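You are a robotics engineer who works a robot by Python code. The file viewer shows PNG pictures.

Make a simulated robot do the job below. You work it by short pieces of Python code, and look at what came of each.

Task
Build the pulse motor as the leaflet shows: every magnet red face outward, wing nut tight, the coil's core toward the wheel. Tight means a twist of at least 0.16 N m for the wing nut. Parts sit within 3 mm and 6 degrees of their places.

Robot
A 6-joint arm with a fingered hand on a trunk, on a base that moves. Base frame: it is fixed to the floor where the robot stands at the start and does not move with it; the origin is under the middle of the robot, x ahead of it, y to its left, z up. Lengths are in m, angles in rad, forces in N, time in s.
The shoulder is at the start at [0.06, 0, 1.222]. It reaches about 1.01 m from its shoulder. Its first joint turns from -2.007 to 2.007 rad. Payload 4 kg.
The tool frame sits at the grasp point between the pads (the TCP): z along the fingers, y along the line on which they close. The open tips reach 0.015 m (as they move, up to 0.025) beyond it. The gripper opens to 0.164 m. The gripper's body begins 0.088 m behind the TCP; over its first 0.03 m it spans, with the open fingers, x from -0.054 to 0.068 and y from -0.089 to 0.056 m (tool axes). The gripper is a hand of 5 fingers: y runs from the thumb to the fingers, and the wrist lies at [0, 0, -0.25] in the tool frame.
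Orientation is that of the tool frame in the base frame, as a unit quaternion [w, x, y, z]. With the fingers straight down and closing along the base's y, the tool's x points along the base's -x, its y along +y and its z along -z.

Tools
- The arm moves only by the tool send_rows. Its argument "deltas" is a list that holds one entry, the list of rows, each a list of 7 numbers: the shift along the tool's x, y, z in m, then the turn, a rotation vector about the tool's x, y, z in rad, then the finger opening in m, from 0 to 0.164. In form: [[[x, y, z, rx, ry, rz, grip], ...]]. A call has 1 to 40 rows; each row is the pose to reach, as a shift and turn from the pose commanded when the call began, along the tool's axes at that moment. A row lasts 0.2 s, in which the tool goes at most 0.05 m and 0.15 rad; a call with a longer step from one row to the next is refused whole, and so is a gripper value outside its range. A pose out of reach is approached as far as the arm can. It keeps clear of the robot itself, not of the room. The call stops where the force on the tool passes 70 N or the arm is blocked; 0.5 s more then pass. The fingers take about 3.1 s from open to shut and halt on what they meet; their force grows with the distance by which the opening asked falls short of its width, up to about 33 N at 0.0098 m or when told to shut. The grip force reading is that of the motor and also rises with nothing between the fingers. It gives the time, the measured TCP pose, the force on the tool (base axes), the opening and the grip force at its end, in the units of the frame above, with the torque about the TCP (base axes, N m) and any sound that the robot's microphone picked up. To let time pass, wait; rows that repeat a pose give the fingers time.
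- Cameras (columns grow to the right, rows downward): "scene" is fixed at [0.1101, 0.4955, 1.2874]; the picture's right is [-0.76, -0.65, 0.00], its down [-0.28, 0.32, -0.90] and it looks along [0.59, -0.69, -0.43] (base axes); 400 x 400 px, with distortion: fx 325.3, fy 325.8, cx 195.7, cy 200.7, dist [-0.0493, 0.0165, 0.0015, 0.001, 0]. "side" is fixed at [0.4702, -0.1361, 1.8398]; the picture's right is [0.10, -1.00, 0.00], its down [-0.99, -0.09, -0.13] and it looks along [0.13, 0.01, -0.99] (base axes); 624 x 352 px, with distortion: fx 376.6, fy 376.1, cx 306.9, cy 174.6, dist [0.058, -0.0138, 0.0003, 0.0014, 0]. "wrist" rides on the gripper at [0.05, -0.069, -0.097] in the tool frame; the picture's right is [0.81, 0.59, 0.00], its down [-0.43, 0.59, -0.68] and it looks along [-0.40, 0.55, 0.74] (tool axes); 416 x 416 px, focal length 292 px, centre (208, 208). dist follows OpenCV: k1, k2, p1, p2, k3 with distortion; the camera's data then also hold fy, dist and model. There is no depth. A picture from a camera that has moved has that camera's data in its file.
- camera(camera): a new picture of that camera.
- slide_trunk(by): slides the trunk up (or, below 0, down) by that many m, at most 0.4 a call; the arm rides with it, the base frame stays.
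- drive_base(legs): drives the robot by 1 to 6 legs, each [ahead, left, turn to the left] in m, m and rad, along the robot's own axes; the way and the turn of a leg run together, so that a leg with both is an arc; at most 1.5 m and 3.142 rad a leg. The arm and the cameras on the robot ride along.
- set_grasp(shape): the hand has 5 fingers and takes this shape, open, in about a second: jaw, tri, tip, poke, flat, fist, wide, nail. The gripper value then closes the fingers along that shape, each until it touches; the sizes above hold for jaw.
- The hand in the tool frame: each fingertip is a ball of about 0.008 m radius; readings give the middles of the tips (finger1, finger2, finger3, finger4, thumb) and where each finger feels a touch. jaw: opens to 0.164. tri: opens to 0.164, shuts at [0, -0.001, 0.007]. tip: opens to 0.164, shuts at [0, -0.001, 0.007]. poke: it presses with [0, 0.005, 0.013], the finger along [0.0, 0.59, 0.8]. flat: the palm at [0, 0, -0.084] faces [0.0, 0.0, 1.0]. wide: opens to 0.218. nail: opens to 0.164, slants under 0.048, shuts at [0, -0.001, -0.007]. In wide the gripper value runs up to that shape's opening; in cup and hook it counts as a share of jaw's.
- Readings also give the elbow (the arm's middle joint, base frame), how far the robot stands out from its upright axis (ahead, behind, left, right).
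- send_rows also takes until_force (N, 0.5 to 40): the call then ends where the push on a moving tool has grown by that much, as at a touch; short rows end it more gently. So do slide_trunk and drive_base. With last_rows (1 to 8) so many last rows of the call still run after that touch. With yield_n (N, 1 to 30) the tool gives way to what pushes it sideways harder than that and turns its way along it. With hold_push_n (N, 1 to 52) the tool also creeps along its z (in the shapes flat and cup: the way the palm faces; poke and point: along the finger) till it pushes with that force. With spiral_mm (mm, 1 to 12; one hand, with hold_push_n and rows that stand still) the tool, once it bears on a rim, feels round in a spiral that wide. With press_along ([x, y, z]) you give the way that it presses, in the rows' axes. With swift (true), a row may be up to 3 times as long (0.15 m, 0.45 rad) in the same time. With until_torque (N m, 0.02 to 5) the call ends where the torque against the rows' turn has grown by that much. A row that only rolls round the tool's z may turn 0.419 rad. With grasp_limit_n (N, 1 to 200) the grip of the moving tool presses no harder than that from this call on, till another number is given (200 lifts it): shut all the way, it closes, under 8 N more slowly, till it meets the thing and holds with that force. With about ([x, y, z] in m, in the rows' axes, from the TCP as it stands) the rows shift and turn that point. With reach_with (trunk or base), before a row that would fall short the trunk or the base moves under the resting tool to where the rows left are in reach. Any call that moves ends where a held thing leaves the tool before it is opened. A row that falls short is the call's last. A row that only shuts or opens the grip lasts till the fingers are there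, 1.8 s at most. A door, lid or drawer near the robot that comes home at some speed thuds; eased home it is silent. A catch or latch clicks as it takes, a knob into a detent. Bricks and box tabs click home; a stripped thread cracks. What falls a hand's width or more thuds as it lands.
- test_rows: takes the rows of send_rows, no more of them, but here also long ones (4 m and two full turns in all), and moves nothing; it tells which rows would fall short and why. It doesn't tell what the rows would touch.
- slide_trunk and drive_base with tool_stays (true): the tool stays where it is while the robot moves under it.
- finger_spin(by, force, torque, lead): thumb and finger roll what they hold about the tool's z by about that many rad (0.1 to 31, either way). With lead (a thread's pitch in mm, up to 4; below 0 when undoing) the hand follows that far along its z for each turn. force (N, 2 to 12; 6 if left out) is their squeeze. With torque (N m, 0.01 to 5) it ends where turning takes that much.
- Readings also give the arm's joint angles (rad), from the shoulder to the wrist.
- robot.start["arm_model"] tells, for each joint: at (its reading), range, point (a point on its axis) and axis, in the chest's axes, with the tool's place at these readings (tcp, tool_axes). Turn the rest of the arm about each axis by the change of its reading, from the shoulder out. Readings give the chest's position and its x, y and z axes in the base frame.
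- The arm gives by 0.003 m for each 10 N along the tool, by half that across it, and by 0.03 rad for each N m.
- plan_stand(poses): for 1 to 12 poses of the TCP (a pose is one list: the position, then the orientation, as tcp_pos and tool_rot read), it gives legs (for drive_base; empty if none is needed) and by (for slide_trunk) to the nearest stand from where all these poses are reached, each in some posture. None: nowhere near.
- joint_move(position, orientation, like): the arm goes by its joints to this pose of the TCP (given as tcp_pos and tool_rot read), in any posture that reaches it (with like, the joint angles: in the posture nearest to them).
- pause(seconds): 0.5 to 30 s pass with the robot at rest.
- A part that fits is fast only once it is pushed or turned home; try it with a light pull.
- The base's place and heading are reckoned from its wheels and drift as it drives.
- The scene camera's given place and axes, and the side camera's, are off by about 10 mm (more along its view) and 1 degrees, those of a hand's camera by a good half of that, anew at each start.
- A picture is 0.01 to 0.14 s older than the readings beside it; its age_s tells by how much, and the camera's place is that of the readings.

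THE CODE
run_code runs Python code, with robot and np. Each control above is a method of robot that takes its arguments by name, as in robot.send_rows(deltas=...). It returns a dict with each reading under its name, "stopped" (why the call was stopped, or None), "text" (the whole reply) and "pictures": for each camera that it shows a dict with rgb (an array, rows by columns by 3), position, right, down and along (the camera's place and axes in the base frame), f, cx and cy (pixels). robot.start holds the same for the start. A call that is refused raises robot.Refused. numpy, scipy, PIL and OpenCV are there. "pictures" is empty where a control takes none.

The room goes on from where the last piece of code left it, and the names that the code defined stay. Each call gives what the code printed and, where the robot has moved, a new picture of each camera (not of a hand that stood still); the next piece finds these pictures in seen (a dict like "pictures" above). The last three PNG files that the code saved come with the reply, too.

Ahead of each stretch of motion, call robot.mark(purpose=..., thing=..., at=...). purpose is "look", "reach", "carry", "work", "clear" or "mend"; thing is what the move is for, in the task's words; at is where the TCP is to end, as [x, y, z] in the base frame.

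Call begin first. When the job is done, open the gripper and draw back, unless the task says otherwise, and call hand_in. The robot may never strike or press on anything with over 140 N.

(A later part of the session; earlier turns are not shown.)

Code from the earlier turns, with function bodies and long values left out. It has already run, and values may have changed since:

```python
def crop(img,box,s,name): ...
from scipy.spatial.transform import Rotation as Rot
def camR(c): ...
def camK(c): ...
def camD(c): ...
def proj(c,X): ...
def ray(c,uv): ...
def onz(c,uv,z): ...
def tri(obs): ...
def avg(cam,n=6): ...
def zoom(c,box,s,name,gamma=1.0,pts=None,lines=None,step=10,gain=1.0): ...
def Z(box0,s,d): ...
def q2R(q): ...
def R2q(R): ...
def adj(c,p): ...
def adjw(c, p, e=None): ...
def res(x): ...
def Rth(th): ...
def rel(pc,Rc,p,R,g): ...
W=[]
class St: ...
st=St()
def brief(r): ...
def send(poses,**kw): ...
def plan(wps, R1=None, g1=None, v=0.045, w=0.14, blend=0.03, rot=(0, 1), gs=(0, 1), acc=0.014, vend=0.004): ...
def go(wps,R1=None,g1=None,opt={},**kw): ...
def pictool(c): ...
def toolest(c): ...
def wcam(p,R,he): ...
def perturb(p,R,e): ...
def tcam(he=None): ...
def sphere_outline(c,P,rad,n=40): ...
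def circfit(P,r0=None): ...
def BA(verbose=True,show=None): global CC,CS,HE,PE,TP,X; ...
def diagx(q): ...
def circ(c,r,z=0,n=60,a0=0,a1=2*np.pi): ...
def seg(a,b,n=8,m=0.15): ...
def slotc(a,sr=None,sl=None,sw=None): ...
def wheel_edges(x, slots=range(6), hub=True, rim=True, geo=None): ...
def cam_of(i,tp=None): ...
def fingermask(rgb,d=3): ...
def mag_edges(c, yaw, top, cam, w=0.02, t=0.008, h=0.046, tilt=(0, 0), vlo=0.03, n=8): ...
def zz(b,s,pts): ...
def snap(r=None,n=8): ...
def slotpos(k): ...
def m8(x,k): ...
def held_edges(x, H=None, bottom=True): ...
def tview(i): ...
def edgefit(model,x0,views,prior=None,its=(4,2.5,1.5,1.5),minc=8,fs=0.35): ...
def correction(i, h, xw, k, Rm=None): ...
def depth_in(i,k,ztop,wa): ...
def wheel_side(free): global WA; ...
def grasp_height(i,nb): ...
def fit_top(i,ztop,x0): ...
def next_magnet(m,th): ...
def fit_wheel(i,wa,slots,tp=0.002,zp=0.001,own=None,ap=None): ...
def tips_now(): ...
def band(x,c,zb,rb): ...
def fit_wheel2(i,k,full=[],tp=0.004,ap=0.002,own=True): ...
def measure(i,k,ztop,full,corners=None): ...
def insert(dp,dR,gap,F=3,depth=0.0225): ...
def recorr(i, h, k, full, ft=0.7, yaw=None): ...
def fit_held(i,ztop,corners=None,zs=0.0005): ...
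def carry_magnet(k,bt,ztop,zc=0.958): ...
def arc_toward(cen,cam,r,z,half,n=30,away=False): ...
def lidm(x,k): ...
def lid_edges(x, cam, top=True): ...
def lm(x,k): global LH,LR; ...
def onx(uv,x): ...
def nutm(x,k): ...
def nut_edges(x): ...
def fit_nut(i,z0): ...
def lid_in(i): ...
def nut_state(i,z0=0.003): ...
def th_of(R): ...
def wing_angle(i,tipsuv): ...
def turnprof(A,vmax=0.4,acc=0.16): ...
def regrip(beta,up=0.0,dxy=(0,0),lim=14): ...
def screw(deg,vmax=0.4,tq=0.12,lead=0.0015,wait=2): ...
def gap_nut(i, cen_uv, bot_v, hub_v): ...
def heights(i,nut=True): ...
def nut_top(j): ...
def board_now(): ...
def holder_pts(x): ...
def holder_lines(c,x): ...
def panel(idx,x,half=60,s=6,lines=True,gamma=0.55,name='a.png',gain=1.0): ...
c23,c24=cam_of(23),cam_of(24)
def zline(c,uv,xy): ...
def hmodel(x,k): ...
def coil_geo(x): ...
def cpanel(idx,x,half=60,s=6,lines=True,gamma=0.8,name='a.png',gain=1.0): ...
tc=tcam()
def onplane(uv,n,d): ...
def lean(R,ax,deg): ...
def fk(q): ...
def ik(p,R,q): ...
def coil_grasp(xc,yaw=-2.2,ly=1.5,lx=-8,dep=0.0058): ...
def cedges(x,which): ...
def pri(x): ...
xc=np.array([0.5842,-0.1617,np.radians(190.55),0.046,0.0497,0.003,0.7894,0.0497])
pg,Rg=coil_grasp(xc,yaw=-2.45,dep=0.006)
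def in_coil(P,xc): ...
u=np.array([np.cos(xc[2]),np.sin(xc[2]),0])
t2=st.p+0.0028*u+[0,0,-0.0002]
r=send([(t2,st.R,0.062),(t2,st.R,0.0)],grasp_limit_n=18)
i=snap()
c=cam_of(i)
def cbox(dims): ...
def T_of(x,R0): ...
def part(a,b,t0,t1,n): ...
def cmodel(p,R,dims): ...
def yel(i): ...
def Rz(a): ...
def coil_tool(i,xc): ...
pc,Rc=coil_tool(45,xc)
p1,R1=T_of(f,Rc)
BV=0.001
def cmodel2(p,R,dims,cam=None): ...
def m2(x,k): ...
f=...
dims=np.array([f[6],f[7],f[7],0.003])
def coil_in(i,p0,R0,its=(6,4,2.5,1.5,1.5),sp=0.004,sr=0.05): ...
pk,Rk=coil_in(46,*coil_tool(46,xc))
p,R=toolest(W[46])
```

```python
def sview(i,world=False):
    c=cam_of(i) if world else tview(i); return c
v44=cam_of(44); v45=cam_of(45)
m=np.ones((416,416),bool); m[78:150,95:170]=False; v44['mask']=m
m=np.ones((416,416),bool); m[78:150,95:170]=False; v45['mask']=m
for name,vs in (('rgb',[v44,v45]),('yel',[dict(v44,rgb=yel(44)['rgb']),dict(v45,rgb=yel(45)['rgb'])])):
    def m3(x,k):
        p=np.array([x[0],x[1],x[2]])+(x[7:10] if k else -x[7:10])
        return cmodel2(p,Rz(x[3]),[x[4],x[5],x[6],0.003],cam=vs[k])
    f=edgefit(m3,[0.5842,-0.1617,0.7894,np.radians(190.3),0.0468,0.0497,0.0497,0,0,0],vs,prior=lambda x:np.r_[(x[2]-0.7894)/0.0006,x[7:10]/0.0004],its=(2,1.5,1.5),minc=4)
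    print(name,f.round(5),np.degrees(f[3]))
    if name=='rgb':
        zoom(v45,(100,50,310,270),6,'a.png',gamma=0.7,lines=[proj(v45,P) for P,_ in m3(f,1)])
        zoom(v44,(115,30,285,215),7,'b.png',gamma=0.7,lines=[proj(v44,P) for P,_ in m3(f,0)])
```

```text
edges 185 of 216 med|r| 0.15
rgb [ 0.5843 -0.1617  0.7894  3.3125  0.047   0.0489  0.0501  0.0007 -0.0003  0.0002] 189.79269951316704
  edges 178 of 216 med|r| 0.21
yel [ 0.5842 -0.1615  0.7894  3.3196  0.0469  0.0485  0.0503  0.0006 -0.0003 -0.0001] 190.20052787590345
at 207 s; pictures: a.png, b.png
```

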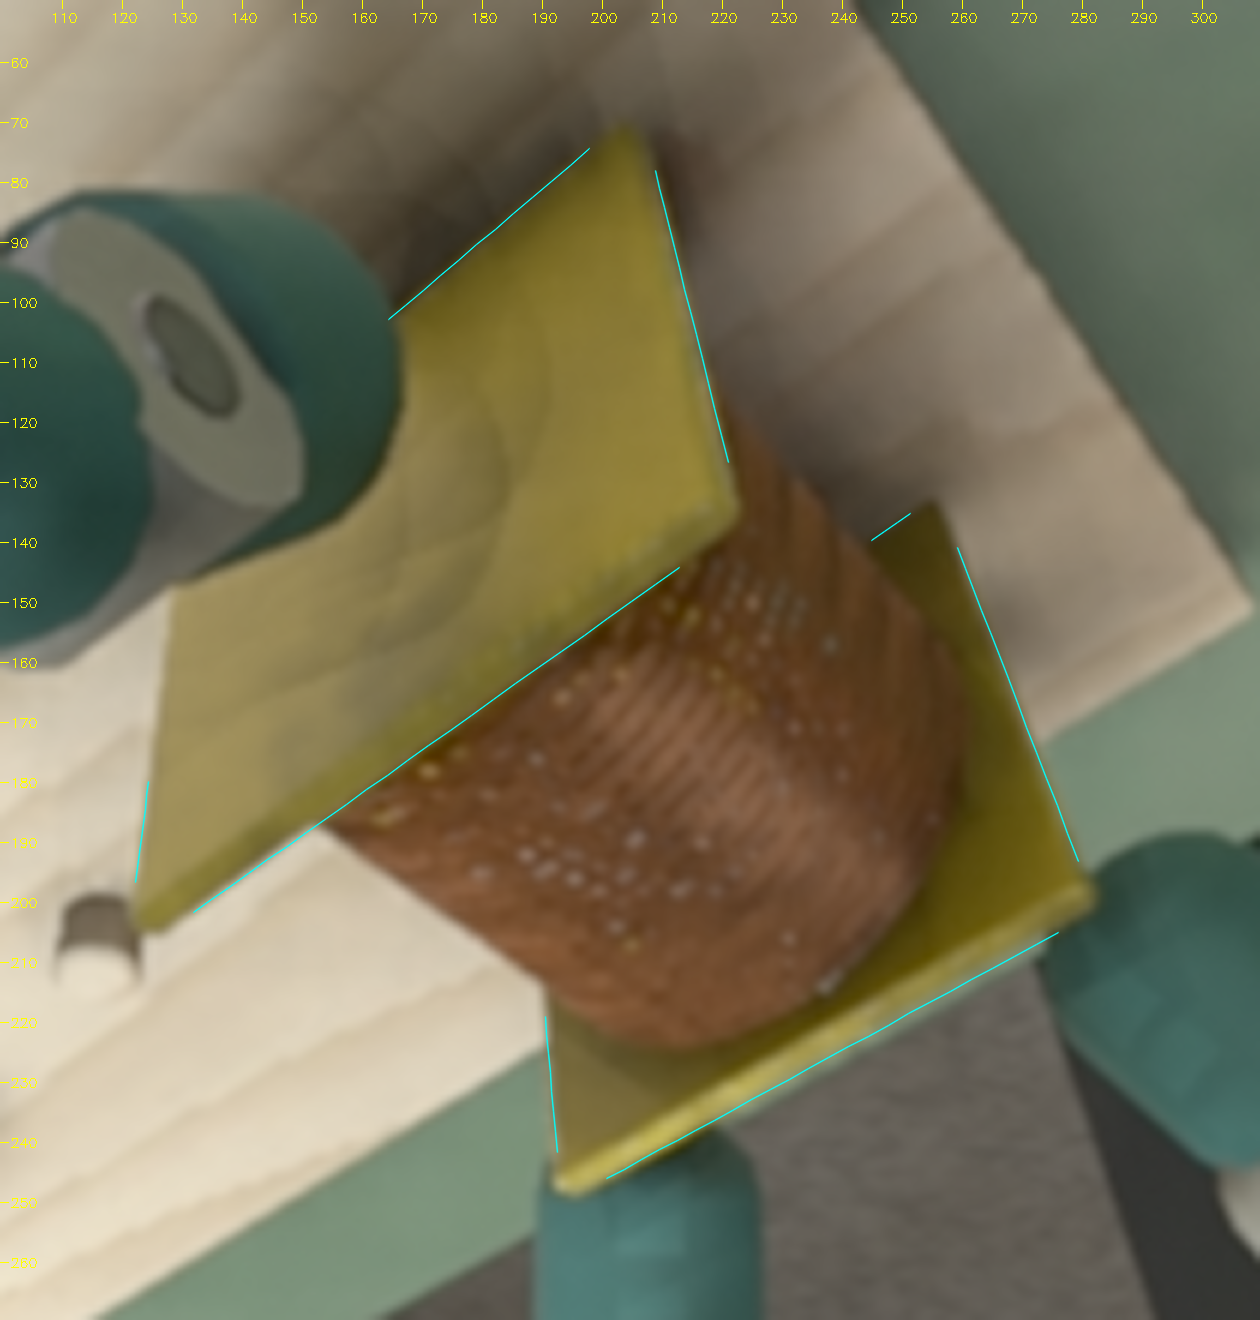

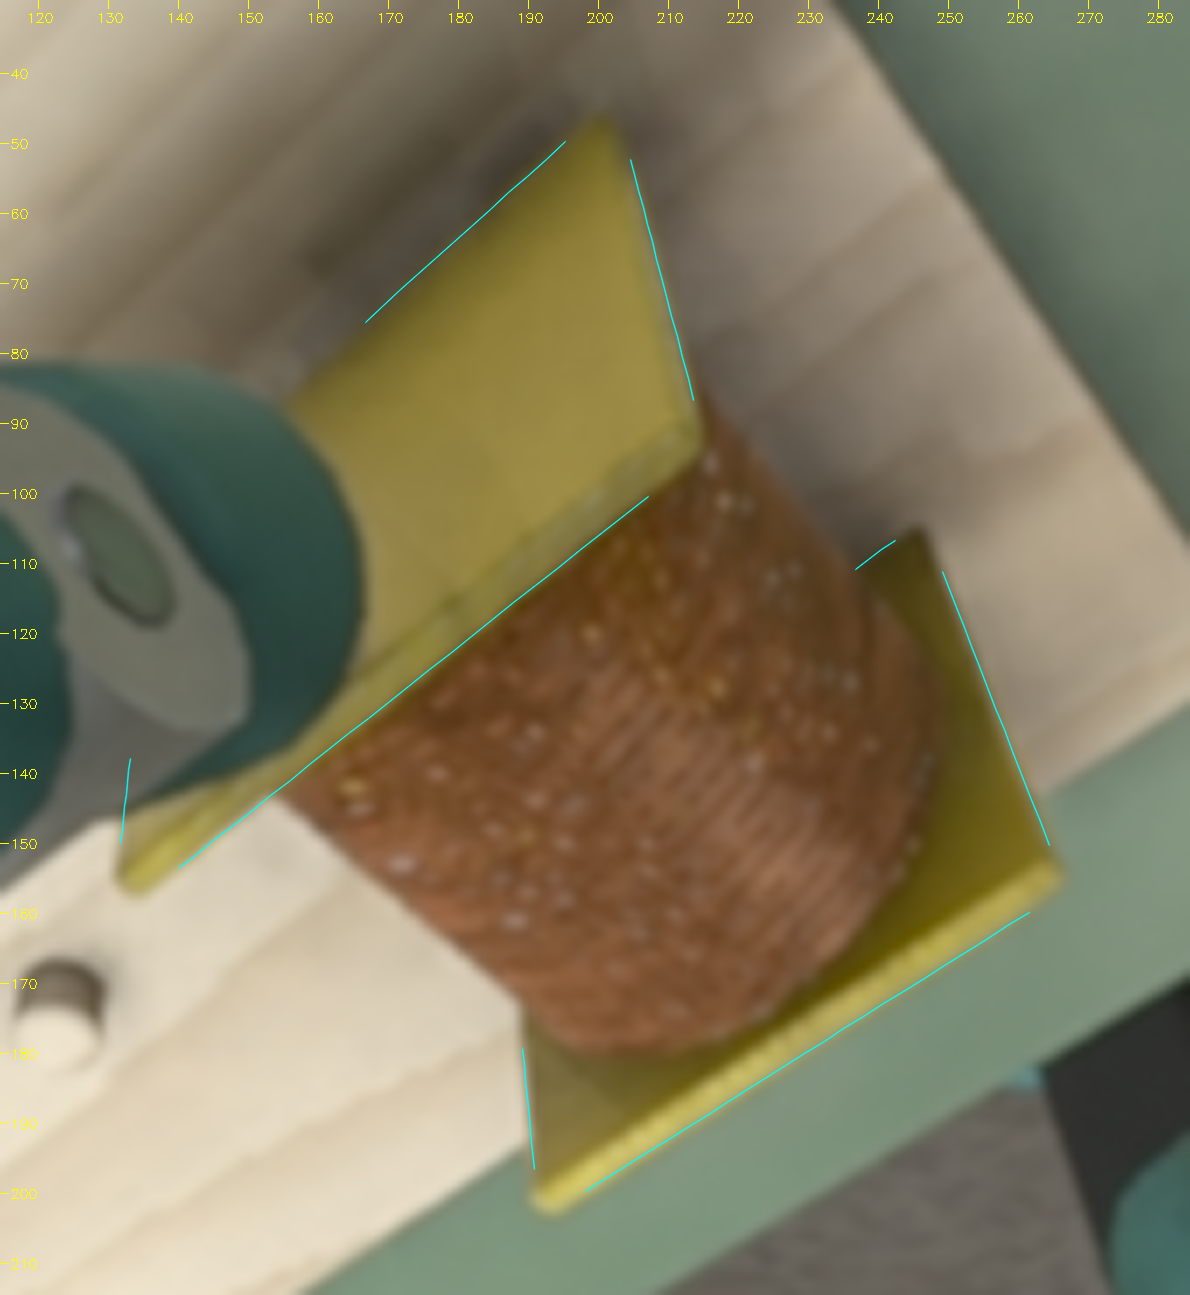

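```python
dims=np.array([0.047,0.0486,0.0503,0.003])
xc[2]=np.radians(190.1)
p5,R5=coil_in(45,*coil_tool(45,xc),its=(2,1.5,1.5)); pt,Rt=coil_tool(45,xc)
print('check45',p5-pt,Rot.from_matrix(Rt.T@R5).as_rotvec())
pk,Rk=coil_in(46,pk,Rk,its=(2.5,1.5,1.5))
p,R=toolest(W[46]); print('in tool',pk,'world',p+R@pk,'up',(R@Rk)[:,2].round(4),'head',np.degrees(np.arctan2(*(R@Rk)[1::-1,0])))
xh=np.array([0.8463,-0.4058,np.radians(103.9),0.048,0.052,0.0033,0.8353,0.8225])
def tool_for(zb,pk,Rk,d=(0,0,0)):
    Rw=Rz(xh[2]); R=Rw@Rk.T; return np.array([xh[0],xh[1],zb])+Rw@np.array(d,float)-R@pk,R
P1,R1=tool_for(0.865,pk,Rk,(-0.001,0,0))
print(P1,th_of(R1),R1[:,2],ik(P1,R1,np.array([0.2,0.9,0,1.5,0,0.7,-2])).round(3))
p_here=np.array([p[0],p[1],0])
path=plan([[st.p[0]+0.001,st.p[1],0.93],[0.70,-0.275,0.972],[P1[0],P1[1],0.968],P1],R1,0.0,v=0.035,blend=[0.045,0.06,0.035],rot=(0.12,0.85),acc=0.010)
for p_,R_,g_ in path: print(p_.round(3),round(th_of(R_),1))
print(robot.test_rows(deltas=[[rel(st.p,st.R,p_,R_,g_) for p_,R_,g_ in path]])['text'].split('\n')[0])
```

```text
edges 102 of 108 med|r| 0.39
check45 [ 0.0005 -0.0008 -0.0001] [-0.0041  0.0001 -0.0191]
  edges 92 of 108 med|r| 0.22
in tool [-0.0037 -0.0127  0.0448] world [ 0.5861 -0.1606  0.79  ] up [ 0.0003 -0.0179  0.9998] head -172.22895778411157
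[ 0.8436 -0.4012  0.9113] 103.53854344595847 [-0.078   0.1285 -0.9886] [ 0.236  1.058  0.     1.13   0.124  1.063 -2.115]
[ 0.578 -0.164  0.848] -172.1
[ 0.578 -0.164  0.87 ] -172.1
[ 0.58  -0.166  0.902] -174.0
[ 0.592 -0.177  0.929] 178.1
[ 0.615 -0.197  0.942] 170.3
[ 0.638 -0.219  0.951] 162.4
[ 0.662 -0.24   0.959] 154.5
[ 0.686 -0.262  0.965] 146.6
[ 0.711 -0.284  0.969] 138.7
[ 0.736 -0.306  0.971] 130.8
[ 0.76  -0.328  0.97 ] 123.0
[ 0.785 -0.35   0.97 ] 115.1
[ 0.81  -0.372  0.969] 107.2
[ 0.834 -0.393  0.962] 103.5
[ 0.843 -0.401  0.938] 103.5
[ 0.844 -0.401  0.92 ] 103.5
[ 0.844 -0.401  0.911] 103.5
every row is in reach
at 207 s; pictures: scene, wrist, side
```

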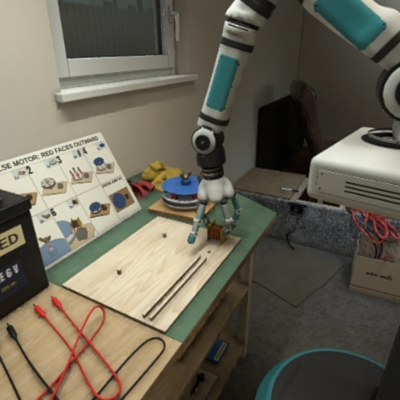

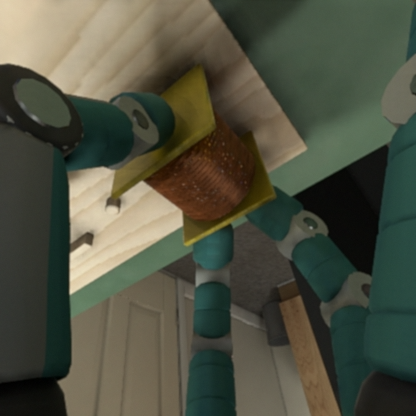

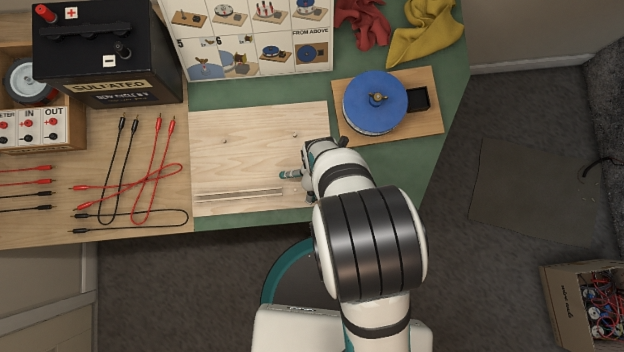

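```python
robot.mark(purpose='carry',thing='coil',at=P1.round(4).tolist())
r=send([(st.p+[0,0,0.004],st.R,0.0)]+path); i=snap()
print(r['fingertips'])
pk2,Rk2=coil_in(i,pk,Rk)
print('in tool',pk2,pk2-pk,Rot.from_matrix(Rk.T@Rk2).as_rotvec())
p,R=toolest(W[i]); print('world',p+R@pk2,'up',(R@Rk2)[:,2].round(4),'head',np.degrees(np.arctan2(*(R@Rk2)[1::-1,0])))
c=cam_of(i)
zoom(c,(90,0,330,270),5,'a.png',gamma=0.6,lines=[proj(tc,P) for P,_ in cmodel2(pk2,Rk2,dims)]+holder_lines(c,xh))
```

```text
t 211.4 p [0.8437, -0.4032, 0.9109] th 103.5 zax [-0.084  0.13  -0.988] F [0.2, -0.3, -3.7] T [0.0, -0.03, 0.01] w 0.0487 ff 18.1 | stopped: None
    touch: [-, [0.0139, 0.014, 0.0049], [-0.0149, 0.0152, 0.0052], -, [0.0002, -0.0334, 0.0073]]
    joints allow a turn about the tool's z of: [5.061, -0.873]
W 47 est [ 0.8447 -0.4035  0.9108] est-cmd [ 0.0011 -0.0023 -0.0004] [ 0.0016  0.0056 -0.0014] pic-read [-0.0006 -0.0003 -0.0006]
[[0.0946, -0.0309, 0.0035], [0.0149, 0.0191, 0.0059], [-0.0138, 0.0197, 0.0066], [-0.0968, -0.0322, 0.0012], [-0.0003, -0.0385, 0.0059]]
  edges 89 of 108 med|r| 0.33
in tool [-0.0007 -0.0142  0.0445] [ 0.003  -0.0015 -0.0003] [ 0.0434 -0.0228  0.0207]
world [ 0.8449 -0.4112  0.8648] up [ 0.0533 -0.0129  0.9985] head 104.97191618180366
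at 211 s; pictures: scene, wrist, side, a.png
```

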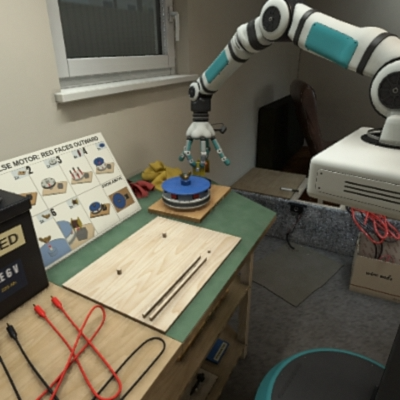

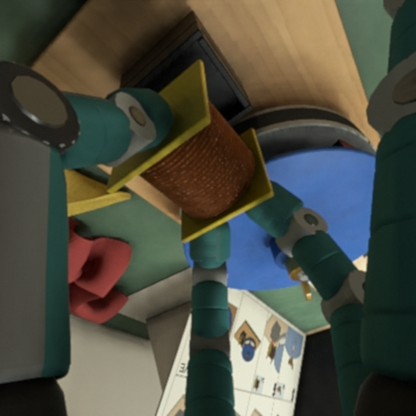

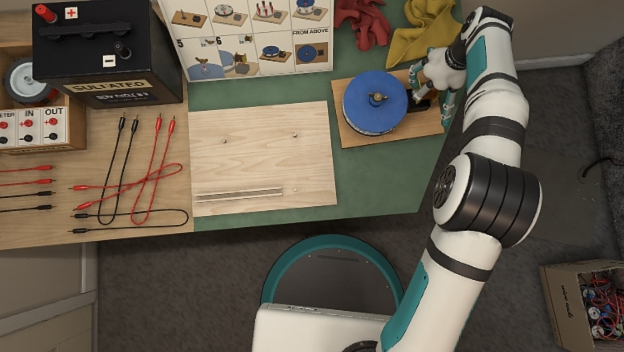

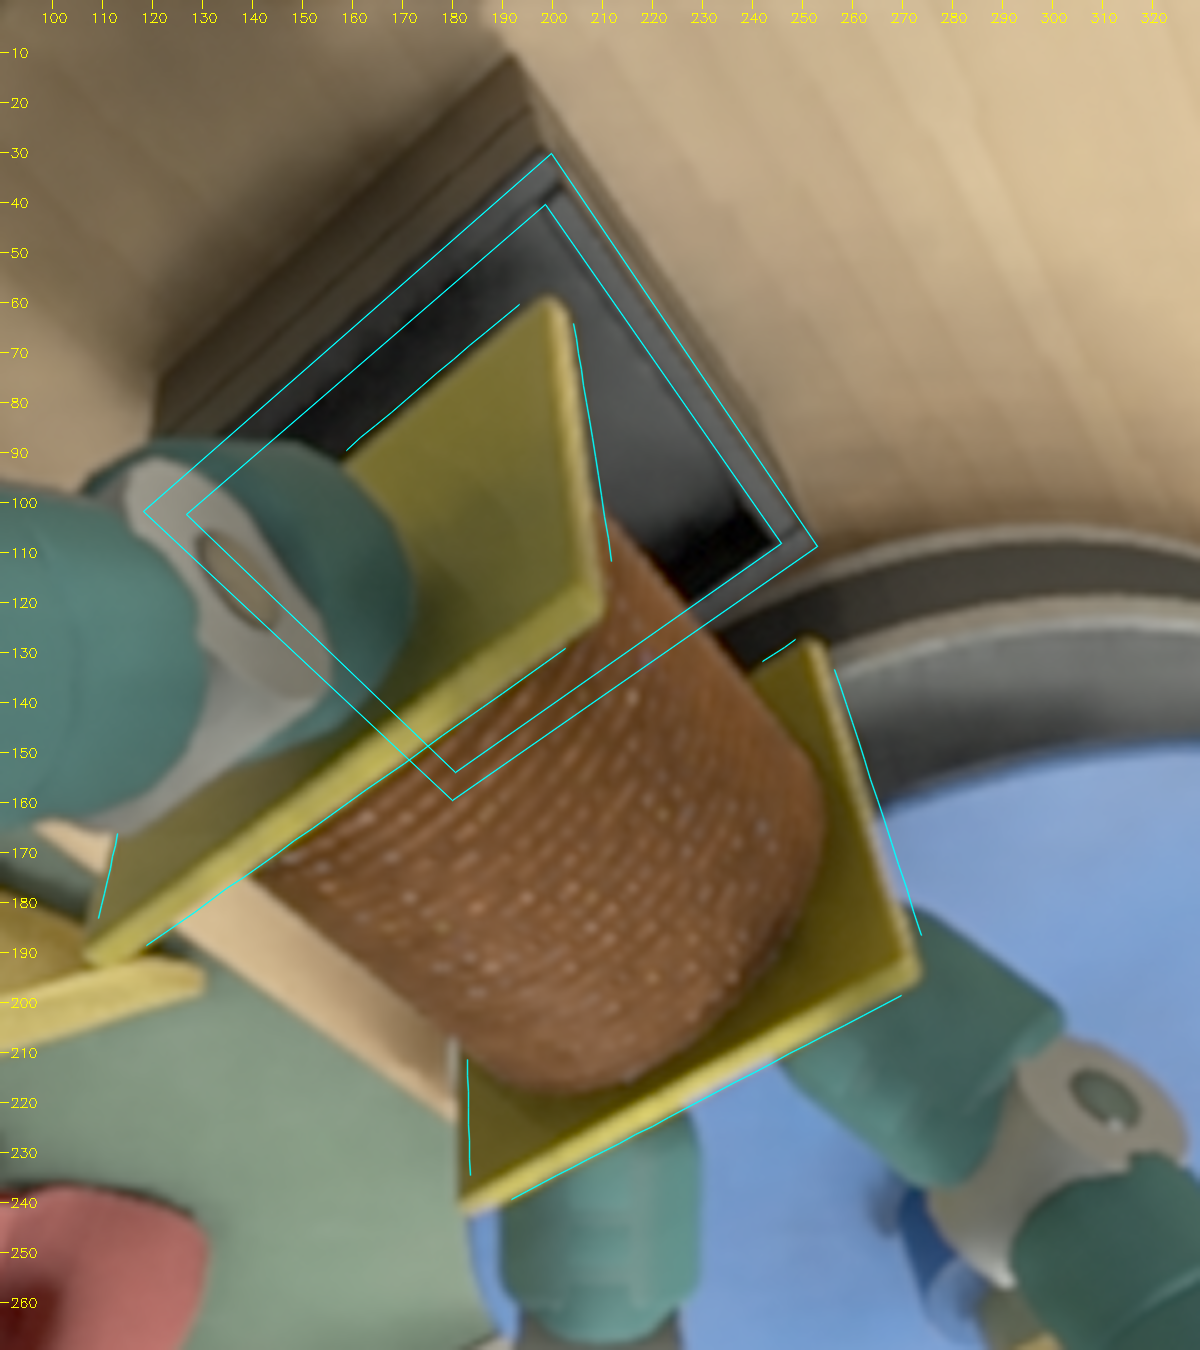

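```python
def coil_in2(i,p0,R0,its=(4,2.5,1.5,1.5),sp=0.004,sr=0.05,free=False):
    d0=np.array([0.0468,0.0493,0.0500])
    f=edgefit(lambda x,k:cmodel2(*T_of(x,R0),np.r_[x[6:9],0.003]),np.r_[p0,0,0,0,d0],[tview(i)],prior=lambda x:np.r_[(x[:3]-p0)/sp,x[3:6]/sr,(x[6:9]-d0)/(0.0005 if free else 0.00002)],its=its,minc=4)
    return T_of(f,R0)+(np.r_[f[6:9],0.003],)
def rep(i,pk,Rk):
    p,R=toolest(W[i]); M=Rz(xh[2]); 
    print('in tool',pk.round(4),'| vs holder (radial,tang,z)',(M.T@(p+R@pk-[xh[0],xh[1],0])).round(4),'rot deg',np.degrees(Rot.from_matrix(M.T@R@Rk).as_rotvec()).round(2))
for free in (False,True):
    pk2,Rk2,d2=coil_in2(47,pk+[0,-0.0023,0],Rk,free=free); print(d2); rep(47,pk2,Rk2)
    print('touch in coil',((np.array([[0.0139,0.014,0.0049],[-0.0149,0.0152,0.0052],[0.0002,-0.0334,0.0073]])-pk2)@Rk2).round(4).tolist())
a,b,d=coil_in2(45,*coil_tool(45,xc),its=(2,1.5,1.5)); print('check45',a-pt,np.degrees(Rot.from_matrix(Rt.T@b).as_rotvec()))
zoom(c,(95,0,295,255),6,'a.png',gamma=0.6,lines=[proj(tc,P) for P,_ in cmodel2(pk2,Rk2,d2)])
zoom(c,(150,0,270,130),11,'b.png',gamma=0.5,gain=1.2)
```

```text
edges 104 of 108 med|r| 0.12
[0.0468 0.0493 0.05   0.003 ]
in tool [-0.0019 -0.0132  0.0452] | vs holder (radial,tang,z) [-0.0039  0.0014  0.8642] rot deg [ 2.88 -2.25  1.35]
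touch in coil [[0.0231, 0.0153, 0.043], [0.0236, -0.0136, 0.0428], [-0.0241, 0.0028, 0.0355]]
  edges 92 of 108 med|r| 0.11
[0.046  0.0501 0.0498 0.003 ]
in tool [-0.0024 -0.013   0.0483] | vs holder (radial,tang,z) [-0.0032  0.0011  0.8611] rot deg [ 3.44 -1.45  2.03]
touch in coil [[0.0221, 0.016, 0.0463], [0.0223, -0.0129, 0.0464], [-0.0251, 0.0039, 0.0382]]
  edges 94 of 108 med|r| 0.17
check45 [ 0.0001 -0.0006 -0.0004] [-0.299  -0.1086 -0.1433]
at 211 s; pictures: a.png, b.png
```

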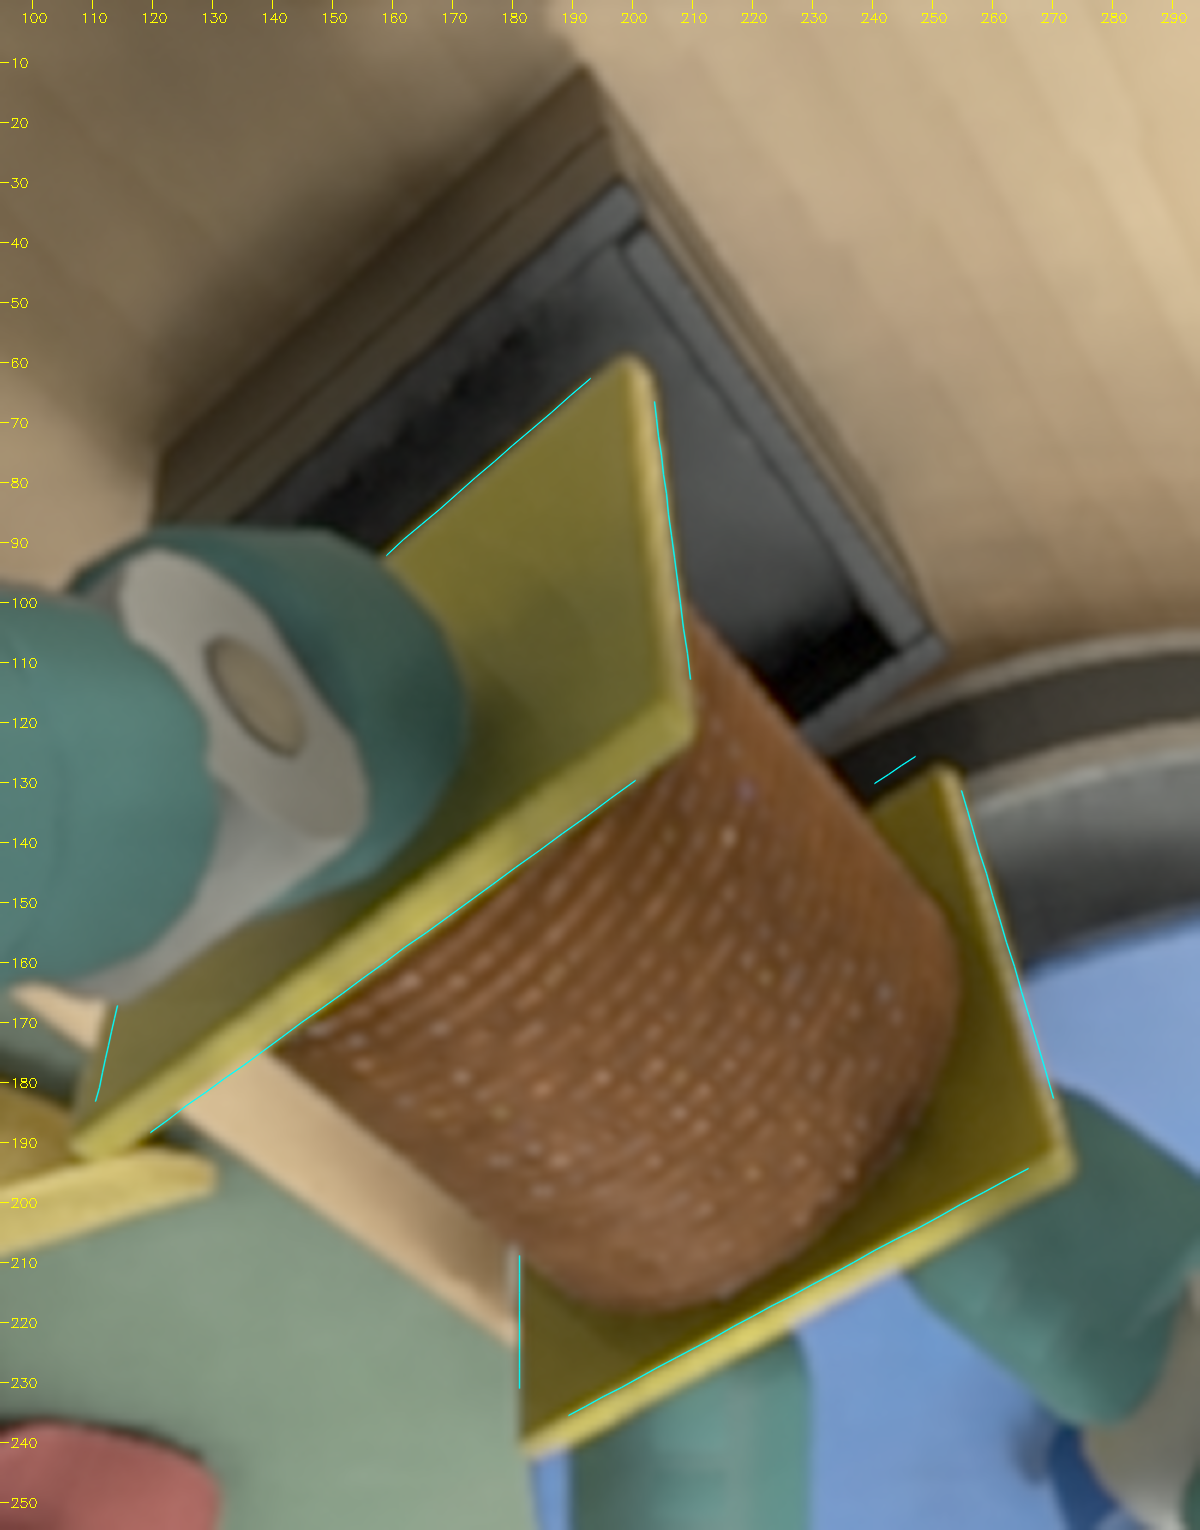

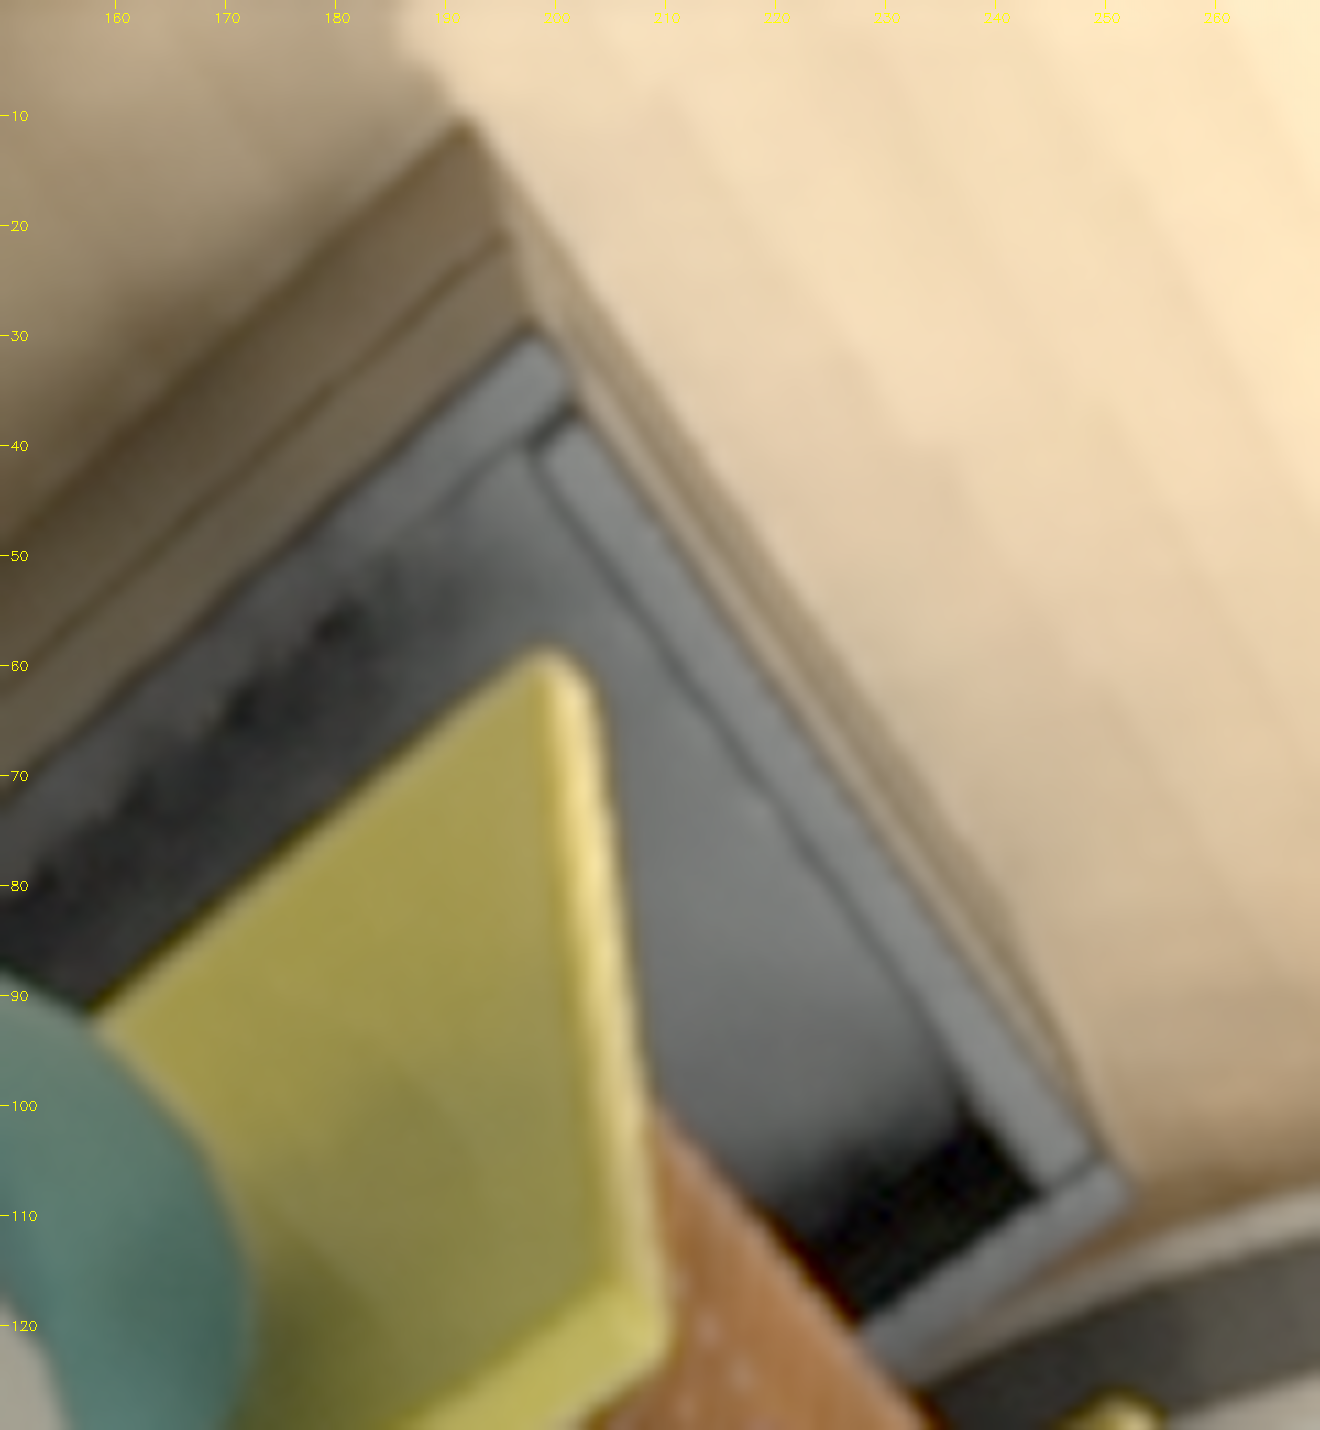

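```python
M=Rz(xh[2]); H0=np.array([xh[0],xh[1],0])
hloc=lambda P:(np.atleast_2d(P)-H0)@M
c47=cam_of(47)
pts={'inner back-near':(196.7,40.8),'inner front-near':(243.7,108.2),'outer back-near':(197.8,28.5),'outer front-near':(253.2,107.5),'rim back outer':(150,72.2),'rim side outer':(225,69.5)}
for k,v in pts.items(): print(k,hloc(onz(c47,[v],0.835))[0].round(4))
print('base near',hloc(onz(c47,[(191.6,10)],0.80))[0].round(4),'base far',hloc(onz(c47,[(121.7,75.5)],0.80))[0].round(4))
for cc_,d in ((c24,{'inner back-far':(15,94.5),'outer back-far':(1.2,92.5),'inner front-near':(183,94.5),'outer front-near':(199.3,96)}),(c23,Z((25,0),7,{'inner back-far':(180,520),'inner front-far':(740,983),'inner front-near':(1215,515),'outer back-far':(97,511),'outer front-near':(1285,525),'outer front-far':(765,1024)}))):
    for k,v in d.items(): print('  ',k,hloc(onz(cc_,[v],0.835))[0].round(4))
pk2,Rk2,d2=coil_in2(47,pk+[0,-0.0023,0],Rk); 
zoom(c47,(95,0,295,255),6,'a.png',gamma=0.6,lines=[proj(tc,P) for P,_ in cmodel2(pk2,Rk2,d2)])
```

```text
inner back-near [-0.0244  0.0251  0.835 ]
inner front-near [0.0234 0.0249 0.835 ]
outer back-near [-0.0284  0.0289  0.835 ]
outer front-near [0.0269 0.0298 0.835 ]
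rim back outer [-0.0279 -0.004   0.835 ]
rim side outer [-0.0033  0.0286  0.835 ]
base near [-0.0282  0.0288  0.8   ] base far [-0.0277 -0.0297  0.8   ]
   inner back-far [-0.0233 -0.0263  0.835 ]
   outer back-far [-0.0274 -0.0297  0.835 ]
   inner front-near [0.0225 0.0251 0.835 ]
   outer front-near [0.0273 0.0296 0.835 ]
   inner back-far [-0.023  -0.0265  0.835 ]
   inner front-far [ 0.0245 -0.0263  0.835 ]
   inner front-near [0.0241 0.0262 0.835 ]
   outer back-far [-0.027  -0.0301  0.835 ]
   outer front-near [0.0277 0.0293 0.835 ]
   outer front-far [ 0.0282 -0.0277  0.835 ]
  edges 104 of 108 med|r| 0.12
at 211 s; pictures: a.png
```

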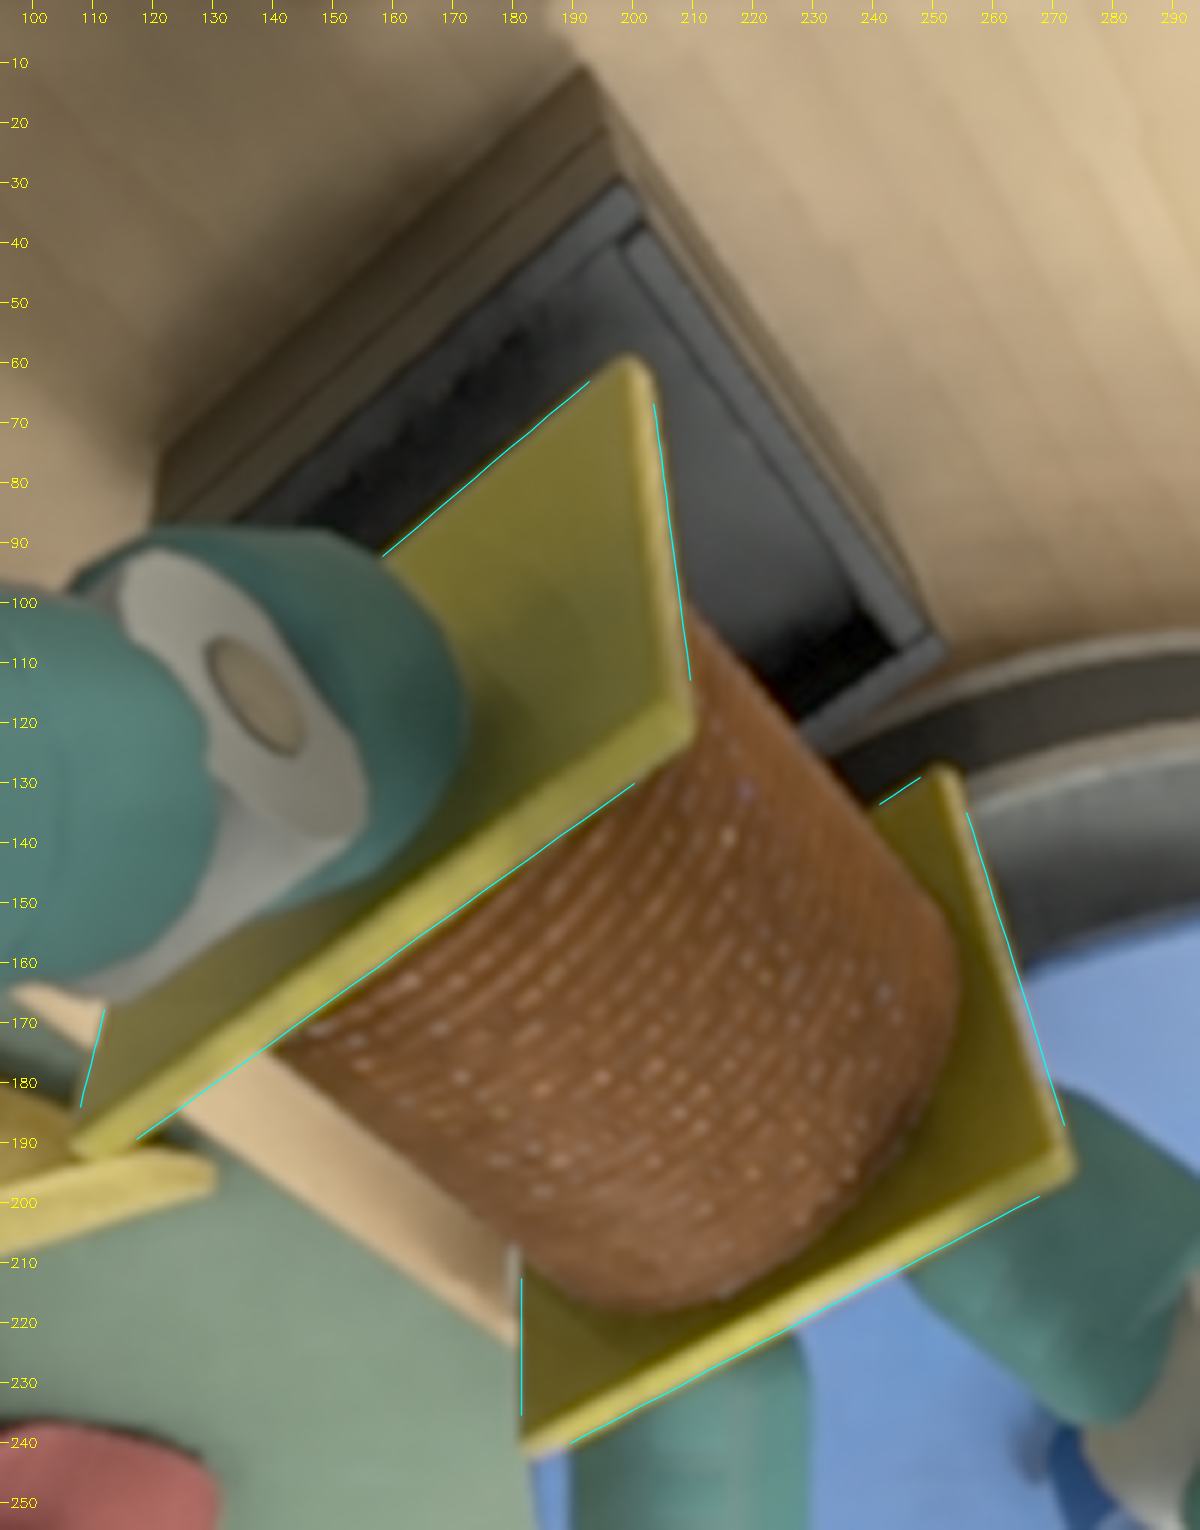

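```python
xh=np.array([*(H0+M@np.array([-0.0004,-0.0005,0]))[:2],np.radians(103.9),0.0477,0.0513,0.0039,0.835,0.8225]); H0=np.array([xh[0],xh[1],0])
def corr(i,pk,Rk,zb,d=(0,0,0),k=1.0):
    p,R=toolest(W[i]); Pd,Rd=tool_for(zb,pk,Rk,d)
    dR=Rot.from_rotvec(k*Rot.from_matrix(Rd@R.T).as_rotvec()).as_matrix()
    Rn=dR@R; Pn=Pd+Rd@pk-Rn@pk
    return st.p+(Pn-p),dR@st.R
P2,R2=corr(47,pk2,Rk2,0.8395,(-0.0002,0,0))
print(P2,P2-st.p,R2[:,2])
robot.mark(purpose='carry',thing='coil',at=P2.round(4).tolist())
mid=P2+[0,0,0.012]
r=go([mid,P2],R2,0.0,v=0.008,blend=0.005,rot=(0,0.6),vend=0.003,opt=dict(until_force=3)); i=snap()
print(r['fingertips'])
pk3,Rk3,d3=coil_in2(i,pk2,Rk2,its=(2.5,1.5,1.5)); print(pk3-pk2,np.degrees(Rot.from_matrix(Rk2.T@Rk3).as_rotvec())); rep(i,pk3,Rk3)
c=cam_of(i)
zoom(c,(95,0,295,255),6,'a.png',gamma=0.6,lines=[proj(tc,P) for P,_ in cmodel2(pk3,Rk3,d3)]+holder_lines(c,xh))
zoom(c,(150,30,280,160),11,'b.png',gamma=0.5,gain=1.1)
```

```text
[ 0.8421 -0.3963  0.8863] [-0.0015  0.0049 -0.025 ] [-0.0175  0.1038 -0.9944]
t 212.9 p [0.8428, -0.3979, 0.8869] th 101.8 zax [-0.027  0.104 -0.994] F [-0.1, -0.1, -4.0] T [0.03, -0.01, -0.01] w 0.0485 ff 18.2 | stopped: None
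    touch: [-, [0.0144, 0.0135, 0.0047], [-0.0147, 0.0151, 0.0058], -, [0.0001, -0.0341, 0.0073]]
    joints allow a turn about the tool's z of: [5.061, -0.873]
W 48 est [ 0.8428 -0.3982  0.8875] est-cmd [ 0.0007 -0.0019  0.0013] [-0.0015  0.0093 -0.011 ] pic-read [-0.0026 -0.0003  0.0008]
[[0.0946, -0.0309, 0.0035], [0.0149, 0.0191, 0.0059], [-0.0149, 0.0205, 0.0057], [-0.0968, -0.0322, 0.0012], [-0.0003, -0.0385, 0.0059]]
  edges 108 of 108 med|r| 0.11
[ 0.0002 -0.      0.    ] [ 0.361  -0.1507 -0.3386]
in tool [-0.0018 -0.0133  0.0452] | vs holder (radial,tang,z) [0.0001 0.0008 0.8412] rot deg [ 0.62 -0.02 -0.89]
at 213 s; pictures: scene, wrist, side, a.png, b.png
```

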